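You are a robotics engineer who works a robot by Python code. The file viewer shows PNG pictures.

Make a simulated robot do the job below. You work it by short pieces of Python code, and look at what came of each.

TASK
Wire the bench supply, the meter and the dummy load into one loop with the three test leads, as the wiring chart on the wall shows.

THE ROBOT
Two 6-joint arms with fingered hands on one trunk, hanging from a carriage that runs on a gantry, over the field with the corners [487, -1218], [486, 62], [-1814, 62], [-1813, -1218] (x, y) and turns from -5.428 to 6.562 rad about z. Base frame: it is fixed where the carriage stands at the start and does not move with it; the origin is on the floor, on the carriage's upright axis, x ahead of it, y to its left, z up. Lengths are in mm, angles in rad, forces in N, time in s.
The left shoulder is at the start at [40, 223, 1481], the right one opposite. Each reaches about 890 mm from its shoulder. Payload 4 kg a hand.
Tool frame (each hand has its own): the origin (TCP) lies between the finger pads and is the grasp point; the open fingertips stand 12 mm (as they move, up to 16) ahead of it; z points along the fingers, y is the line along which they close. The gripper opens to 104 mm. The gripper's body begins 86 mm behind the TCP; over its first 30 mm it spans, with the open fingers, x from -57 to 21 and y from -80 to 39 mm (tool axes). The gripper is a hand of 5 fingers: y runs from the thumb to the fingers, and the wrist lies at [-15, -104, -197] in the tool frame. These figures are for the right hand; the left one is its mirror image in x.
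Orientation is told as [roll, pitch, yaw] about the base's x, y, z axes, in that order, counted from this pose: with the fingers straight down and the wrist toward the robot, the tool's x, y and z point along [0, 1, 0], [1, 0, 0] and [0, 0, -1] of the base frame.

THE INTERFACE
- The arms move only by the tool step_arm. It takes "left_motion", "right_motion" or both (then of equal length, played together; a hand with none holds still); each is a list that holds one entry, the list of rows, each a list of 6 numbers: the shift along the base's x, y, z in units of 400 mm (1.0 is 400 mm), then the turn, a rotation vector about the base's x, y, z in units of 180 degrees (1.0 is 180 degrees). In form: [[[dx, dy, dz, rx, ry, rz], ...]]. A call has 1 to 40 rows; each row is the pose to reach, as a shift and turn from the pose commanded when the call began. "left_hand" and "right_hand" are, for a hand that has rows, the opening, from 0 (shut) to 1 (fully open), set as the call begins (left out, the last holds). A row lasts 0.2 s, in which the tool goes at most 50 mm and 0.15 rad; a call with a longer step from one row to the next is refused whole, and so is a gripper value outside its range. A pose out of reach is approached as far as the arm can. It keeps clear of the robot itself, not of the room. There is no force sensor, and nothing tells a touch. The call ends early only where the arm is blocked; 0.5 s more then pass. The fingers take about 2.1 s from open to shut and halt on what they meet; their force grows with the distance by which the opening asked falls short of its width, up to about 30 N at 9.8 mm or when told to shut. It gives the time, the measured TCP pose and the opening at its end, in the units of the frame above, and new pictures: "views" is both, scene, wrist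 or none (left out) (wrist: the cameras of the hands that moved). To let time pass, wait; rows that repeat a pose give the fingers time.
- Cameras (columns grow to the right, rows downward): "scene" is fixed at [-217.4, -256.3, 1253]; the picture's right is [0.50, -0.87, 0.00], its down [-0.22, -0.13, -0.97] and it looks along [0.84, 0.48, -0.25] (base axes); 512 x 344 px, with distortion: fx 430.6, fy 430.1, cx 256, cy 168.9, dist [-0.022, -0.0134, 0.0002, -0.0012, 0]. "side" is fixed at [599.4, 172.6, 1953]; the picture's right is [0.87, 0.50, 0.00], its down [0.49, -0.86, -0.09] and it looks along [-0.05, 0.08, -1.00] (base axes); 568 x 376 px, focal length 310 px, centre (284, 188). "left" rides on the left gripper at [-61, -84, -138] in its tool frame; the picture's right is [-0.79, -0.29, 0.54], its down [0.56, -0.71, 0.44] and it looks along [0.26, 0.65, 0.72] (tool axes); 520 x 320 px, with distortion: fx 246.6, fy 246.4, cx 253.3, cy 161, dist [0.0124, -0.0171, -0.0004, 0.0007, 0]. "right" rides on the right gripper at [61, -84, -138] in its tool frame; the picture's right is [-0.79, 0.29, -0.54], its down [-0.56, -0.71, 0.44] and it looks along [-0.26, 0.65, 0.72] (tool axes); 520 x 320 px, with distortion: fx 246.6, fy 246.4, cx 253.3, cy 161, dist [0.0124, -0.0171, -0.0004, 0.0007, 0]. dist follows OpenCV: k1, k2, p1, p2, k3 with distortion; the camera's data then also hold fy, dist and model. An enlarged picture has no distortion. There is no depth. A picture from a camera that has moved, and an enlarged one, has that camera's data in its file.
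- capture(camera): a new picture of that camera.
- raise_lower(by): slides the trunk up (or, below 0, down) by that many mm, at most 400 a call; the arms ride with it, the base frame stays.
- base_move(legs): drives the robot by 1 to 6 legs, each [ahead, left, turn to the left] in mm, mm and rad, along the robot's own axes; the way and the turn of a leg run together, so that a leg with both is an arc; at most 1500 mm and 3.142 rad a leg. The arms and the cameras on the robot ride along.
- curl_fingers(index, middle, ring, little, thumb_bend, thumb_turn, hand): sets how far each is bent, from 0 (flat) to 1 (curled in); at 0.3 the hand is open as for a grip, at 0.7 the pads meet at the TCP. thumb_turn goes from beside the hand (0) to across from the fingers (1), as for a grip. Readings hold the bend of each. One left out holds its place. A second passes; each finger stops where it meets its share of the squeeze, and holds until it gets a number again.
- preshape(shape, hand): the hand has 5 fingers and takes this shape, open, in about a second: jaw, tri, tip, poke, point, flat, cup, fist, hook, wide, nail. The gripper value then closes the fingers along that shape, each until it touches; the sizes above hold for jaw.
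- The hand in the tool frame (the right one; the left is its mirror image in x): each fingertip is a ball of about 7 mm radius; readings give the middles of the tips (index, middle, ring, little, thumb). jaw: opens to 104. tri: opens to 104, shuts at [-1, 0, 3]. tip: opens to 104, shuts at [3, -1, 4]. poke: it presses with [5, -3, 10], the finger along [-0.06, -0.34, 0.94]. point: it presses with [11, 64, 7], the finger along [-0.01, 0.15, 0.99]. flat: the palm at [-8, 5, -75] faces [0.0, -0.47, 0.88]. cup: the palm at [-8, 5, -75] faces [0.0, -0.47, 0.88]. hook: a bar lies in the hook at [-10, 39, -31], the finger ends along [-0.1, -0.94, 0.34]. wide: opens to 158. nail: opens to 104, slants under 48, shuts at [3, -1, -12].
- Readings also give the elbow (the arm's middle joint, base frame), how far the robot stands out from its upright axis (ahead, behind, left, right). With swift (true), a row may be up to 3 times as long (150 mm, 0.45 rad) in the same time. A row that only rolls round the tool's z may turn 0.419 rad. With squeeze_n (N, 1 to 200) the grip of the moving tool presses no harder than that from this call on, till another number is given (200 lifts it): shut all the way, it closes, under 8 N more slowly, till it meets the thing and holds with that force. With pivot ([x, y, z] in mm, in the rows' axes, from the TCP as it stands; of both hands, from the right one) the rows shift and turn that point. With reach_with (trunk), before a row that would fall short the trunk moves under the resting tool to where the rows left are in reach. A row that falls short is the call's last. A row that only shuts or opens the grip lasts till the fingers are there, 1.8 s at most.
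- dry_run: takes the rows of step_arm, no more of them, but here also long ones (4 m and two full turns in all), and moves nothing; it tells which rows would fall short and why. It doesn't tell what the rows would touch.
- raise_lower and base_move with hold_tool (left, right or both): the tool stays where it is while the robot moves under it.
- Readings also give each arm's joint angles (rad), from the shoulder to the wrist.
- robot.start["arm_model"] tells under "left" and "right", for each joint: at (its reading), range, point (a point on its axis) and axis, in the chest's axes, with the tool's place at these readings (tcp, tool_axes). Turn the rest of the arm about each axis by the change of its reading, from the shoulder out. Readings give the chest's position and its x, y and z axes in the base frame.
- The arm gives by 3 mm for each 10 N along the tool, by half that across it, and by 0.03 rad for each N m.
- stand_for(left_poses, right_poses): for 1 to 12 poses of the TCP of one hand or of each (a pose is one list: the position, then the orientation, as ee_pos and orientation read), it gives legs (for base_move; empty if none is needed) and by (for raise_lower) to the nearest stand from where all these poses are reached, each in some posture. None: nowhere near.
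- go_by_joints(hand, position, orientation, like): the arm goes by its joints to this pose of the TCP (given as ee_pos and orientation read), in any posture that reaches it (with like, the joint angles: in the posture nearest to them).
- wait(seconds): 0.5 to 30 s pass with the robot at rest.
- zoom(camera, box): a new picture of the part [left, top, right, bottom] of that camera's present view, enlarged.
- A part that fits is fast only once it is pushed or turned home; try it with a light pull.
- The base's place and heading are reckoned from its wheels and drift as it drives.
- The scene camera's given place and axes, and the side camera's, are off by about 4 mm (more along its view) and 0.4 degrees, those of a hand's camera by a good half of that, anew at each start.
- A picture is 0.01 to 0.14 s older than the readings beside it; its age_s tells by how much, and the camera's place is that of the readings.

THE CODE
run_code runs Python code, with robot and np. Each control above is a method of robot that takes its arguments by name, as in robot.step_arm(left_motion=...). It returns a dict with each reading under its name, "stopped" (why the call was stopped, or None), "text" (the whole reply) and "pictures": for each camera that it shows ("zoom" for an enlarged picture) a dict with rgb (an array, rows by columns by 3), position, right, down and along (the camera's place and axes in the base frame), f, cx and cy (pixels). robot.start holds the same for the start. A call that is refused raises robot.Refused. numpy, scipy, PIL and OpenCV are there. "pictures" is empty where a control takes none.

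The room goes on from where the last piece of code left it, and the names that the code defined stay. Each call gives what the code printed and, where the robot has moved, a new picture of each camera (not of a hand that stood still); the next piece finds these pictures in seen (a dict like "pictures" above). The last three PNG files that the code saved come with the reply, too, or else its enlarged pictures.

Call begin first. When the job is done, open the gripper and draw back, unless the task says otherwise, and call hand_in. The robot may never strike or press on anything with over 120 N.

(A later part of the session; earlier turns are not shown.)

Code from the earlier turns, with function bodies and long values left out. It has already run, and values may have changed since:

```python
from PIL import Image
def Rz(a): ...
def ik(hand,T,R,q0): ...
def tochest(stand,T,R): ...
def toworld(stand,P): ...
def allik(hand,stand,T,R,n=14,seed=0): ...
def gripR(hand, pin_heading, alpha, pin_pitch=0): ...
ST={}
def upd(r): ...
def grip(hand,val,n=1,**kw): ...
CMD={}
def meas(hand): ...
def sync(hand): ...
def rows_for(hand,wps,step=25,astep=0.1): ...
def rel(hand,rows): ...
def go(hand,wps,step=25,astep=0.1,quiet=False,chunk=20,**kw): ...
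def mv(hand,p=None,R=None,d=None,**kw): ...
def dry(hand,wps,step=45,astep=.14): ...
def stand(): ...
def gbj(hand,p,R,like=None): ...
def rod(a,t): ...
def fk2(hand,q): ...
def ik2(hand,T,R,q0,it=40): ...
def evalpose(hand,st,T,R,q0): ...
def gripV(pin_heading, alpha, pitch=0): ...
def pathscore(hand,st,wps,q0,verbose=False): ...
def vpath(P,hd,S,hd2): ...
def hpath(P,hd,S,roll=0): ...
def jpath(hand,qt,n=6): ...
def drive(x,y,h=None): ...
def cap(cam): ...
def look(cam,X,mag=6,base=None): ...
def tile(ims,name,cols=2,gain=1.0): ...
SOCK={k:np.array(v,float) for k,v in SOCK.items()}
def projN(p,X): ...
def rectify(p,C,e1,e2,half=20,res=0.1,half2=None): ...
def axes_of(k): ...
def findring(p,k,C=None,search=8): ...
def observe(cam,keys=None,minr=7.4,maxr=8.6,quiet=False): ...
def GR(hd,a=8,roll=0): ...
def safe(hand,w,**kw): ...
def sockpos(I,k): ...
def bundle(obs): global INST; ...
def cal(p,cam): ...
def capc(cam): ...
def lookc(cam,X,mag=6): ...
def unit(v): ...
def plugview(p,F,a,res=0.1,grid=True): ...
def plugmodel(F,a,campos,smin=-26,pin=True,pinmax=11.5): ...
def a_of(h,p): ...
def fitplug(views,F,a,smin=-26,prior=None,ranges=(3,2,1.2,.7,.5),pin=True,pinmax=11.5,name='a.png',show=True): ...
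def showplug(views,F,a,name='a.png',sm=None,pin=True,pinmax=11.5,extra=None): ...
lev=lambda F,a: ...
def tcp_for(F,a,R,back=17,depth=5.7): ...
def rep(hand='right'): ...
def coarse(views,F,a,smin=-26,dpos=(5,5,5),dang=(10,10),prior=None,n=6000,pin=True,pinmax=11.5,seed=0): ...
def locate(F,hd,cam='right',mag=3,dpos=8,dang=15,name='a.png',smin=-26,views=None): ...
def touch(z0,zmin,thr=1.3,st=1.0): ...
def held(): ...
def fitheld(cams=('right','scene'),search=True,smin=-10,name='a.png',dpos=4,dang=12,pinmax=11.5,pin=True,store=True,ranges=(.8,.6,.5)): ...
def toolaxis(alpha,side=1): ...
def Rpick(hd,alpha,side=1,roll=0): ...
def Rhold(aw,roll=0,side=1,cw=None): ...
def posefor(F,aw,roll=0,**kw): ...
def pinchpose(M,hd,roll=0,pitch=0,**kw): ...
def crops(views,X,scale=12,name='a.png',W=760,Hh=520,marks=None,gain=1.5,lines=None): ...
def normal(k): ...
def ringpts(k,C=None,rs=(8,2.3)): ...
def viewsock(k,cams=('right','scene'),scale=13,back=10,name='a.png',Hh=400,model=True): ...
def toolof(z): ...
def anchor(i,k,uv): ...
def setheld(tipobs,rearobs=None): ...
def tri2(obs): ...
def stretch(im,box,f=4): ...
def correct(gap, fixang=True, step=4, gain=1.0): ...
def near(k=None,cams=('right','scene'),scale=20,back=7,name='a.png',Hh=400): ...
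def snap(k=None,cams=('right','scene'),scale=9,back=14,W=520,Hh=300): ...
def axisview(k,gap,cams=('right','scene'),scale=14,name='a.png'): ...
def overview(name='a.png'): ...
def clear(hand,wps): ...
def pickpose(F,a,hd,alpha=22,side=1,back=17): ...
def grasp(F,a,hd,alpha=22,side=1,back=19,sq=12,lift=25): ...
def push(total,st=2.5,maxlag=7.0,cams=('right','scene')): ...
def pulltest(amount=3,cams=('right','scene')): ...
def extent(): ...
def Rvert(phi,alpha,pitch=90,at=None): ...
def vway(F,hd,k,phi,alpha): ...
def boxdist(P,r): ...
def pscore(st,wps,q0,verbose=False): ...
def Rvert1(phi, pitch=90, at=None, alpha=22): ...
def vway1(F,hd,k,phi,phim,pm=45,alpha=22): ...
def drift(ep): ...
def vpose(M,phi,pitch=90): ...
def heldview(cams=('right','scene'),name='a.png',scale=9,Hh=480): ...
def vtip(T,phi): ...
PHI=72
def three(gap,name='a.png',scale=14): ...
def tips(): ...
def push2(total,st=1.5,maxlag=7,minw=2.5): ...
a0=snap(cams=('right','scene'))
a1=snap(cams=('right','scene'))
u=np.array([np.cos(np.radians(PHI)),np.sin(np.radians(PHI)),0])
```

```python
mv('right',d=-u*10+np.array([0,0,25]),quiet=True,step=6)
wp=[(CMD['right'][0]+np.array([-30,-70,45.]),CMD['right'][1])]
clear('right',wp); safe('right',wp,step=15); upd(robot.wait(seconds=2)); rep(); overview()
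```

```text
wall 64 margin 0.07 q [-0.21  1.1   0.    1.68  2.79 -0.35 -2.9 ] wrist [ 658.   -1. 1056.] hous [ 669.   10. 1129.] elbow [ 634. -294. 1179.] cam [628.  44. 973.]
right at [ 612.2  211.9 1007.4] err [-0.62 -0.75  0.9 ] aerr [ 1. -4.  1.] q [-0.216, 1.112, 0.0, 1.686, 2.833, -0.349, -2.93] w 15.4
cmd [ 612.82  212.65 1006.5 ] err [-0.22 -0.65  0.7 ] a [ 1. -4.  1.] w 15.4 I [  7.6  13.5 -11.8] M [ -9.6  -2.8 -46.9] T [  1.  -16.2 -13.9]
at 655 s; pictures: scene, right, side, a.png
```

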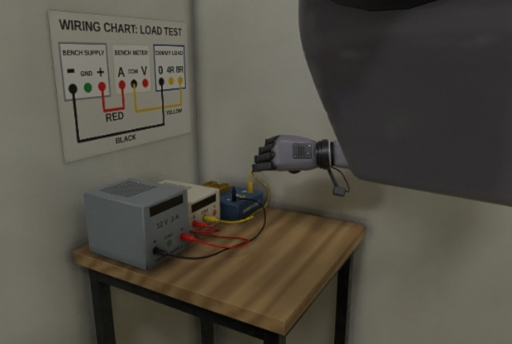

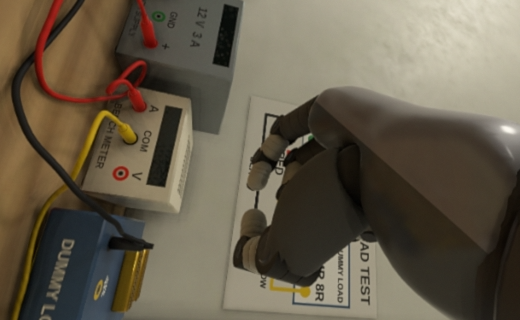

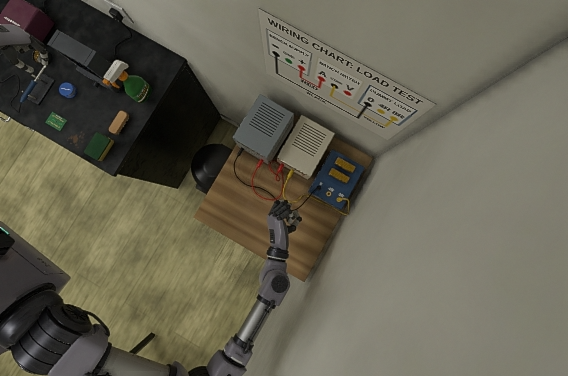

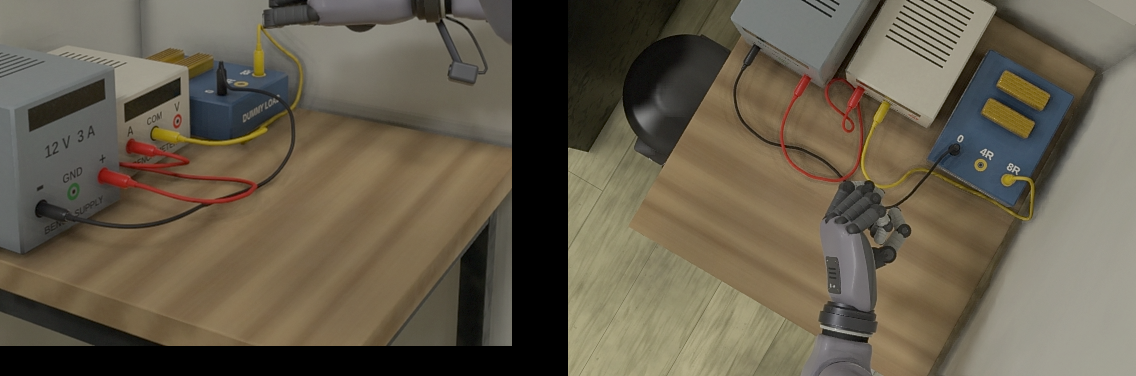

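```python
upd(robot.raise_lower(by=140)); sync('right'); sync('left'); upd(robot.wait(seconds=2)); rep()
print(list(SOCK.keys()))
keys=[k for k in SOCK if k in ('-','+','A','COM')]
ims=[]
for k in keys:
    n=normal(k); X=SOCK[k]-10*n
    for c in ('side','scene'):
        z=lookc(c,X,6); P,N=plugmodel(SOCK[k],n,z['position'],-27,False)
        crops([z],X,scale=10,Hh=300,name='t.png',lines=list(P)+ringpts(k)); ims.append(np.array(Image.open('t.png'))[:,120:640])
tile(ims,'a.png',cols=2,gain=1.6)
r=robot.zoom(camera='scene',box=[35,0,215,170]); tile([r['pictures']['zoom']['rgb'],lookc('side',[560,300,890],3.2)],'b.png',cols=2,gain=1.4)
```

```text
cmd [ 613.6  212.3 1147. ] err [-0.2 -0.4 -0.6] a [0. 0. 0.] w 15.4 I [  7.6  13.5 -11.8] M [ -9.6  -2.8 -46.9] T [  1.  -16.2 -13.9]
['-', 'G', '+', 'A', 'COM', 'V', '0', '4', '8']
at 660 s; pictures: scene, right, left, side, t.png, a.png, b.png
```

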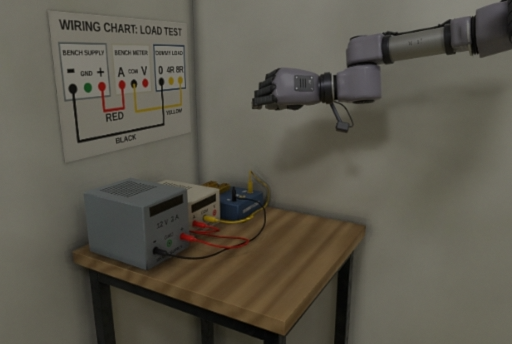

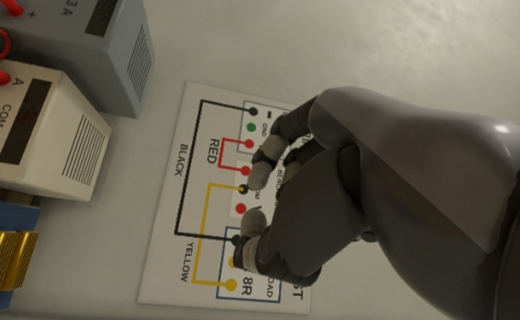

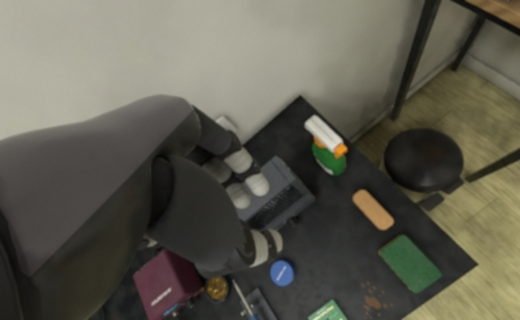

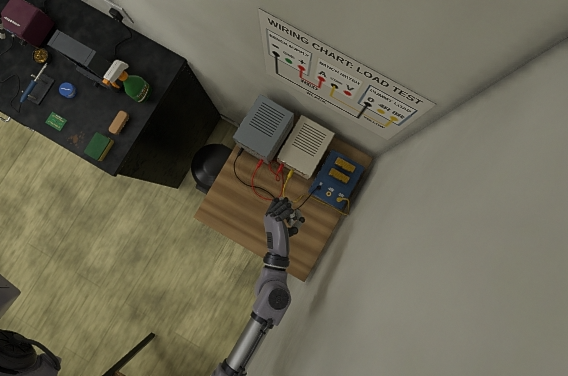

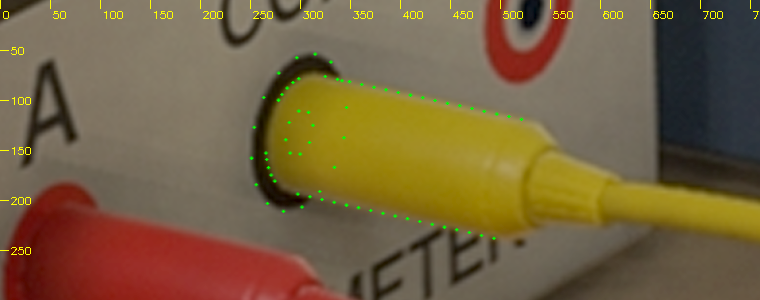

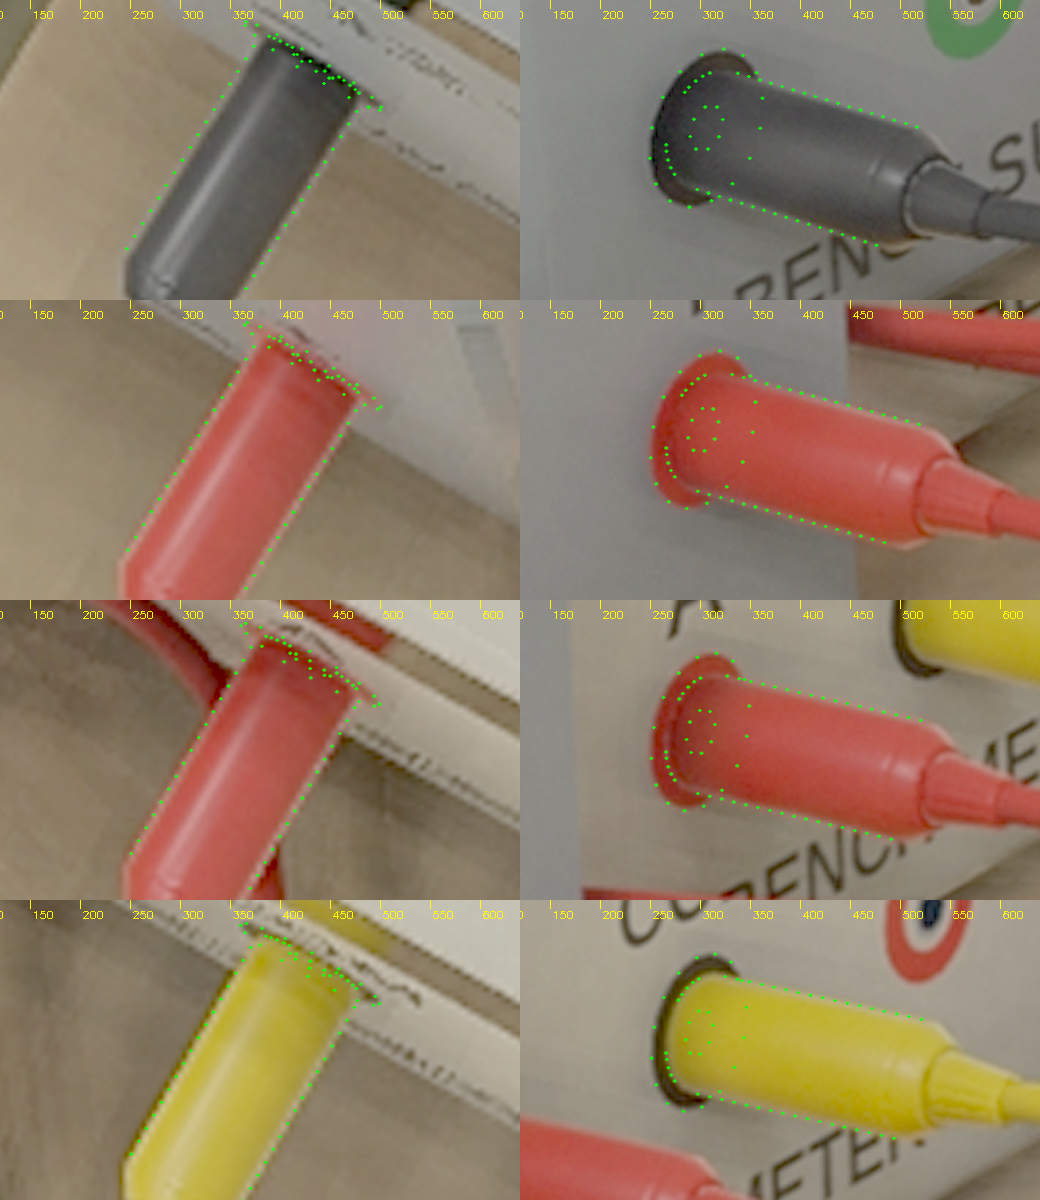

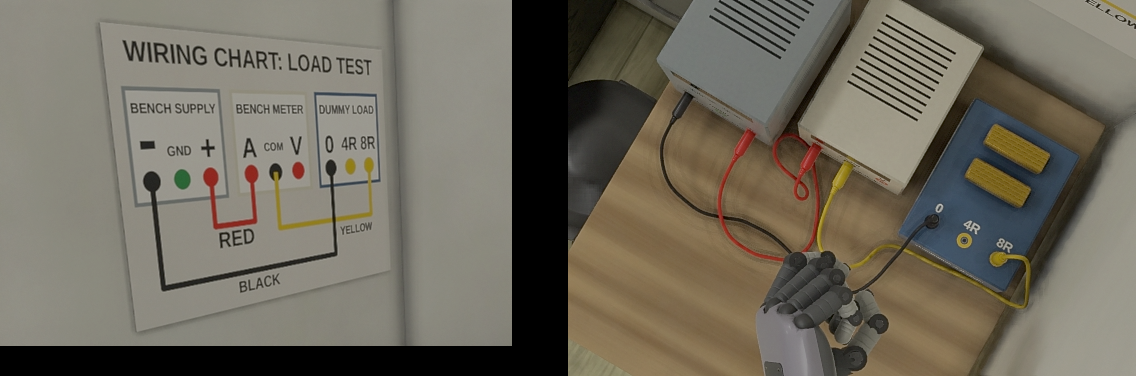

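```python
Rm=Rvert1(76,50)
wp=[(np.array([590,190,1130.]),Rvert1(73,72)),(np.array([520,90,1110.]),Rm)]
clear('right',wp); safe('right',wp,step=20,astep=.08)
grip('right',0.9); grip('left',0.9); upd(robot.wait(seconds=8)); rep(); print(ST['left_ee_pos'],ST['left_gripper_width'])
ims=[]
for k in ('0','8'):
    n=normal(k); X=SOCK[k]-14*n
    z=lookc('scene',X,6); P,N=plugmodel(SOCK[k],n,z['position'],-27,False)
    crops([z],X,scale=10,Hh=460,name='t.png',lines=list(P)+ringpts(k)); ims.append(np.array(Image.open('t.png'))[:,120:640])
tile(ims,'a.png',cols=2,gain=1.8)
overview('b.png')
s0=robot.start['pictures']['side']['rgb']; s1=robot.capture(camera='side')['pictures']['side']['rgb']
tile([s0,s1],'c.png',cols=2,gain=1.4)
```

```text
wall 38 margin 0.39 q [-0.76  1.43  0.    1.92 -0.51  0.23  0.87] wrist [ 600.  -39. 1274.] hous [ 621.  -80. 1215.] elbow [ 666. -307. 1424.] cam [ 552.  -59. 1191.]
right hand would fall short: row 6 (row 6: the arm can't take that pose from this posture; short by 9.0 mm and 0.035 rad; another posture of the arm reaches the last pose; with reach_with the robot looks for a place from which the rows are in reach)
Traceback (most recent call last):
  File "code152", line 3, in <module>
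    clear('right',wp); safe('right',wp,step=20,astep=.08)
                       ~~~~^^^^^^^^^^^^^^^^^^^^^^^^^^^^^^
  File "code24", line 22, in safe
    if 'fall short' in t: print(t); raise RuntimeError('dry')
                                    ^^^^^^^^^^^^^^^^^^^^^^^^^
RuntimeError: dry
at 660 s; pictures: scene, side
```

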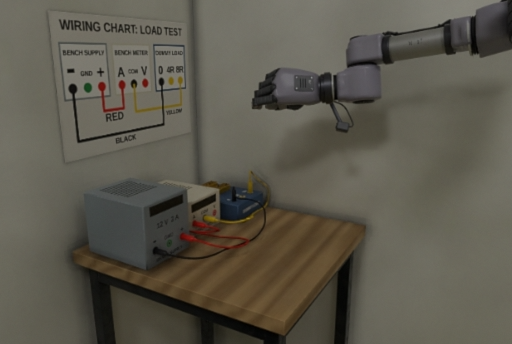

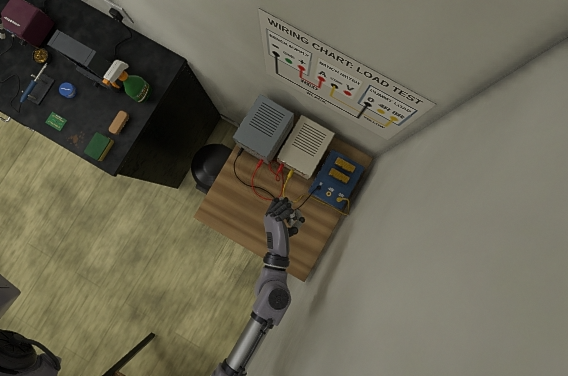

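```python
for wp in ([(np.array([605,220,1125.]),Rvert1(74,65)),(np.array([560,170,1095.]),Rvert1(78,40))],
           [(np.array([600,225,1130.]),Rvert1(78,70)),(np.array([530,150,1090.]),Rvert1(84,35))]):
    print(pscore(stand(),[CMD['right']]+wp,ST['right_joint angles'],True)[:2]); print(dry('right',wp))
```

```text
[ 614.  212. 1147.] [-0.2   1.1   0.    1.68  2.79 -0.36 -2.9 ] 0.07 clear 67 wr [ 659.   -1. 1196.] hous [ 670.   10. 1270.] elb [ 633. -294. 1319.] cam [ 629.   44. 1114.]
[ 605.  220. 1125.] [-0.03  0.95  0.    1.79  1.54 -0.68 -1.48] 0.72 clear 67 wr [ 670.   51. 1256.] hous [ 607.   43. 1297.] elb [ 611. -265. 1279.] cam [ 627.   54. 1168.]
[ 560.  170. 1095.] [ 0.06  0.87  0.    1.82  1.42 -1.16 -1.17] 0.7 clear 86 wr [ 651.   73. 1275.] hous [ 587.   61. 1312.] elb [ 595. -244. 1259.] cam [ 600.   38. 1199.]
(np.float64(0.07027579697309827), np.float64(67.04098403121998))
every row is in reach
[ 614.  212. 1147.] [-0.2   1.1   0.    1.68  2.79 -0.36 -2.9 ] 0.07 clear 67 wr [ 659.   -1. 1196.] hous [ 670.   10. 1270.] elb [ 633. -294. 1319.] cam [ 629.   44. 1114.]
[ 600.  225. 1130.] [-0.03  0.97  0.    1.76  1.7  -0.66 -1.7 ] 0.75 clear 63 wr [ 674.   50. 1248.] hous [ 619.   44. 1298.] elb [ 613. -265. 1283.] cam [ 633.   58. 1159.]
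[ 565.  188. 1110.] [-0.01  0.93  0.    1.84  1.51 -0.95 -1.37] 0.67 clear 83 wr [ 654.   59. 1270.] hous [ 591.   47. 1310.] elb [ 607. -260. 1274.] cam [ 608.   38. 1185.]
[ 530.  150. 1090.] [ 0.07  0.82  0.    1.85  1.42 -1.32 -1.17] 0.66 clear 105 wr [ 632.   79. 1276.] hous [ 570.   63. 1315.] elb [ 585. -239. 1248.] cam [ 585.   32. 1204.]
(np.float64(0.07027579697309827), np.float64(62.70453109166567))
every row is in reach
at 660 s; pictures: scene, side
```

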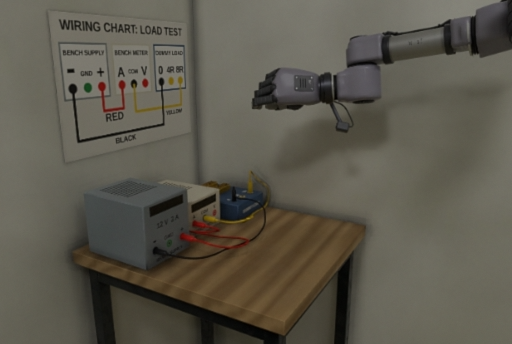

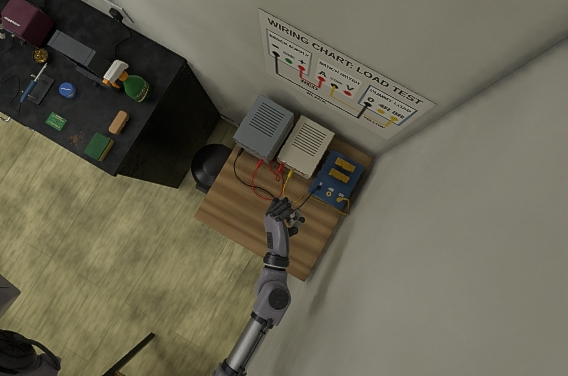

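```python
wp=[(np.array([600,225,1130.]),Rvert1(78,70)),(np.array([530,150,1090.]),Rvert1(84,35)),(np.array([520,95,1095.]),Rvert1(84,35))]
clear('right',wp); safe('right',wp,step=15,astep=.05)
grip('right',0.9); grip('left',0.9); upd(robot.wait(seconds=8)); rep(); print(ST['left_ee_pos'],ST['left_gripper_width'])
ims=[]
for k in ('0','8'):
    n=normal(k); X=SOCK[k]-14*n
    z=lookc('scene',X,6); P,N=plugmodel(SOCK[k],n,z['position'],-27,False)
    crops([z],X,scale=10,Hh=460,name='t.png',lines=list(P)+ringpts(k)); ims.append(np.array(Image.open('t.png'))[:,120:640])
tile(ims,'a.png',cols=2,gain=1.8)
overview('b.png')
s0=robot.start['pictures']['side']['rgb']; s1=robot.capture(camera='side')['pictures']['side']['rgb']
tile([s0,s1],'c.png',cols=2,gain=1.4)
```

```text
wall 63 margin 0.47 q [-0.22  1.12  0.    2.04  1.59 -0.99 -1.12] wrist [ 622.   24. 1281.] hous [ 560.    5. 1318.] elbow [ 636. -295. 1325.] cam [ 575.  -23. 1209.]
right at [ 519.3   95.5 1094.2] err [-0.7  0.5 -0.8] aerr [-1. -1. -4.] q [-0.227, 1.121, 0.0, 2.054, 1.58, -0.977, -1.103] w 15.4
cmd [ 520.   95. 1095.] err [-0.2  1.4 -1. ] a [-0.  0. -3.] w 94.5 I [ 9.6 52.7  4.4] M [ -9.6  -2.8 -46.9] T [ -0.4 -55.1   2.9]
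[-250.6, 190.5, 1227.2] 92.4
at 678 s; pictures: scene, right, left, side, a.png, b.png, c.png
```

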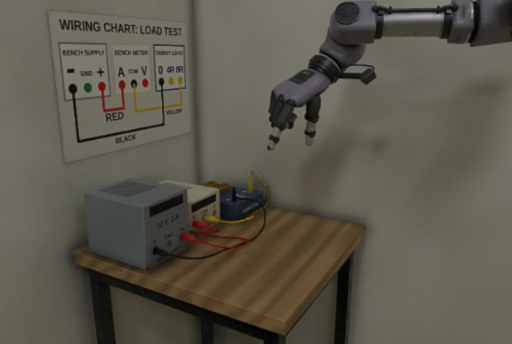

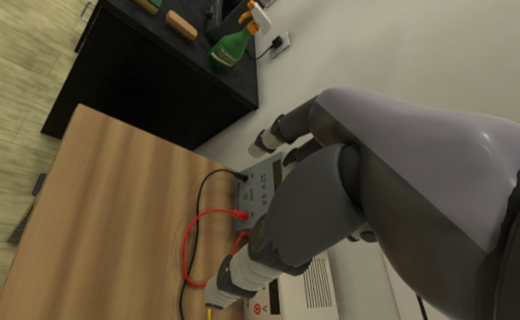

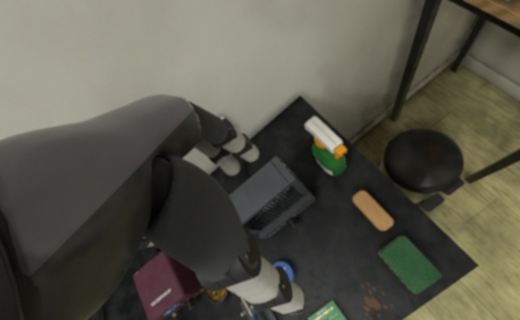

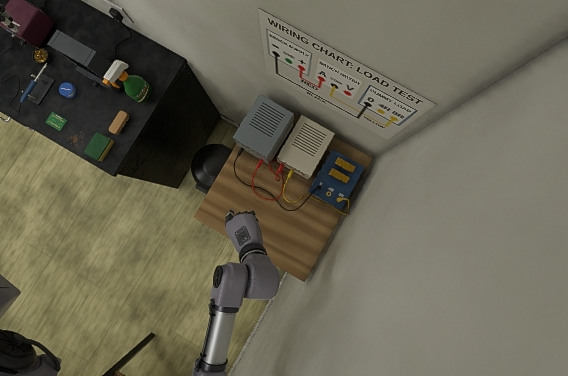

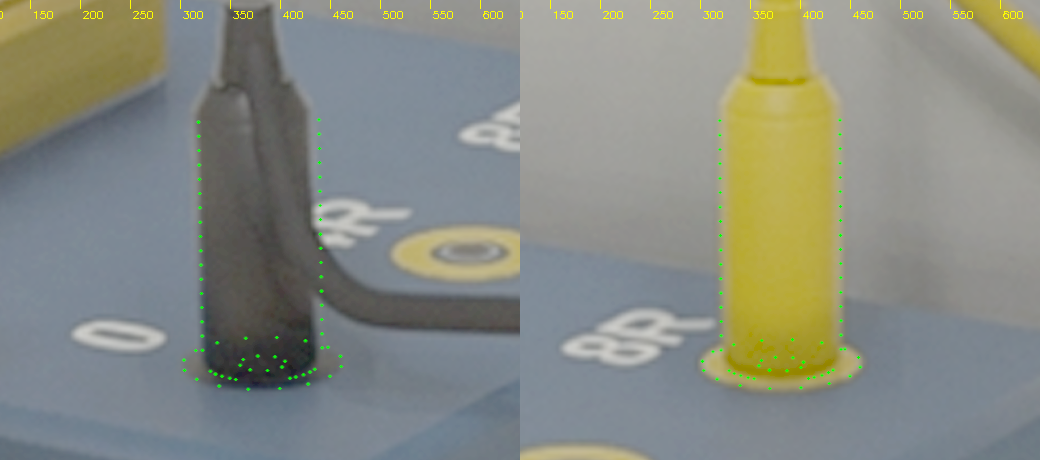

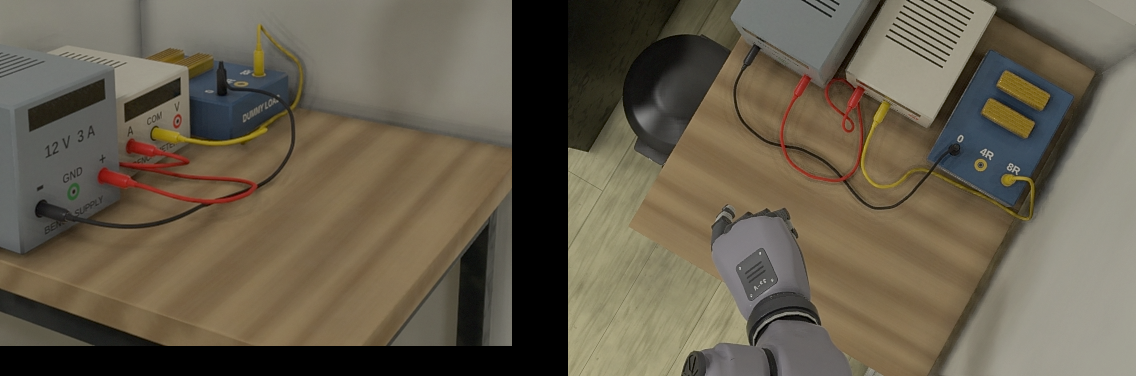

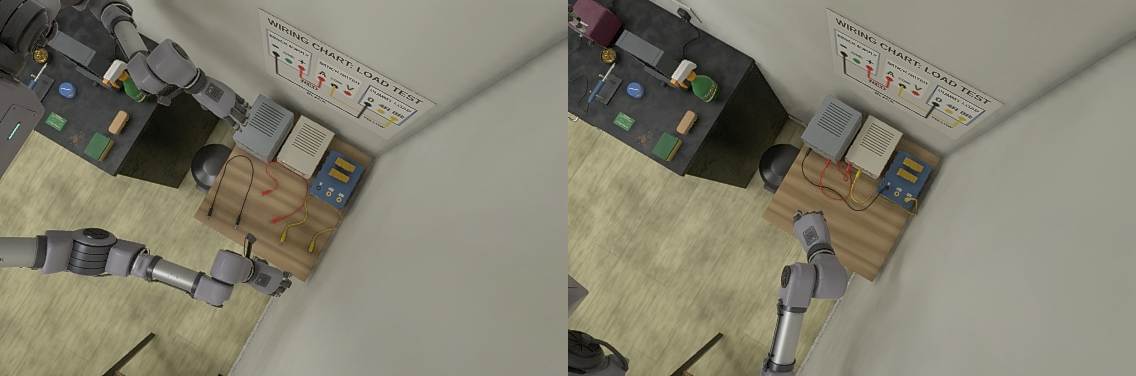

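Request:
hand_in()

```text
Handed in.
```

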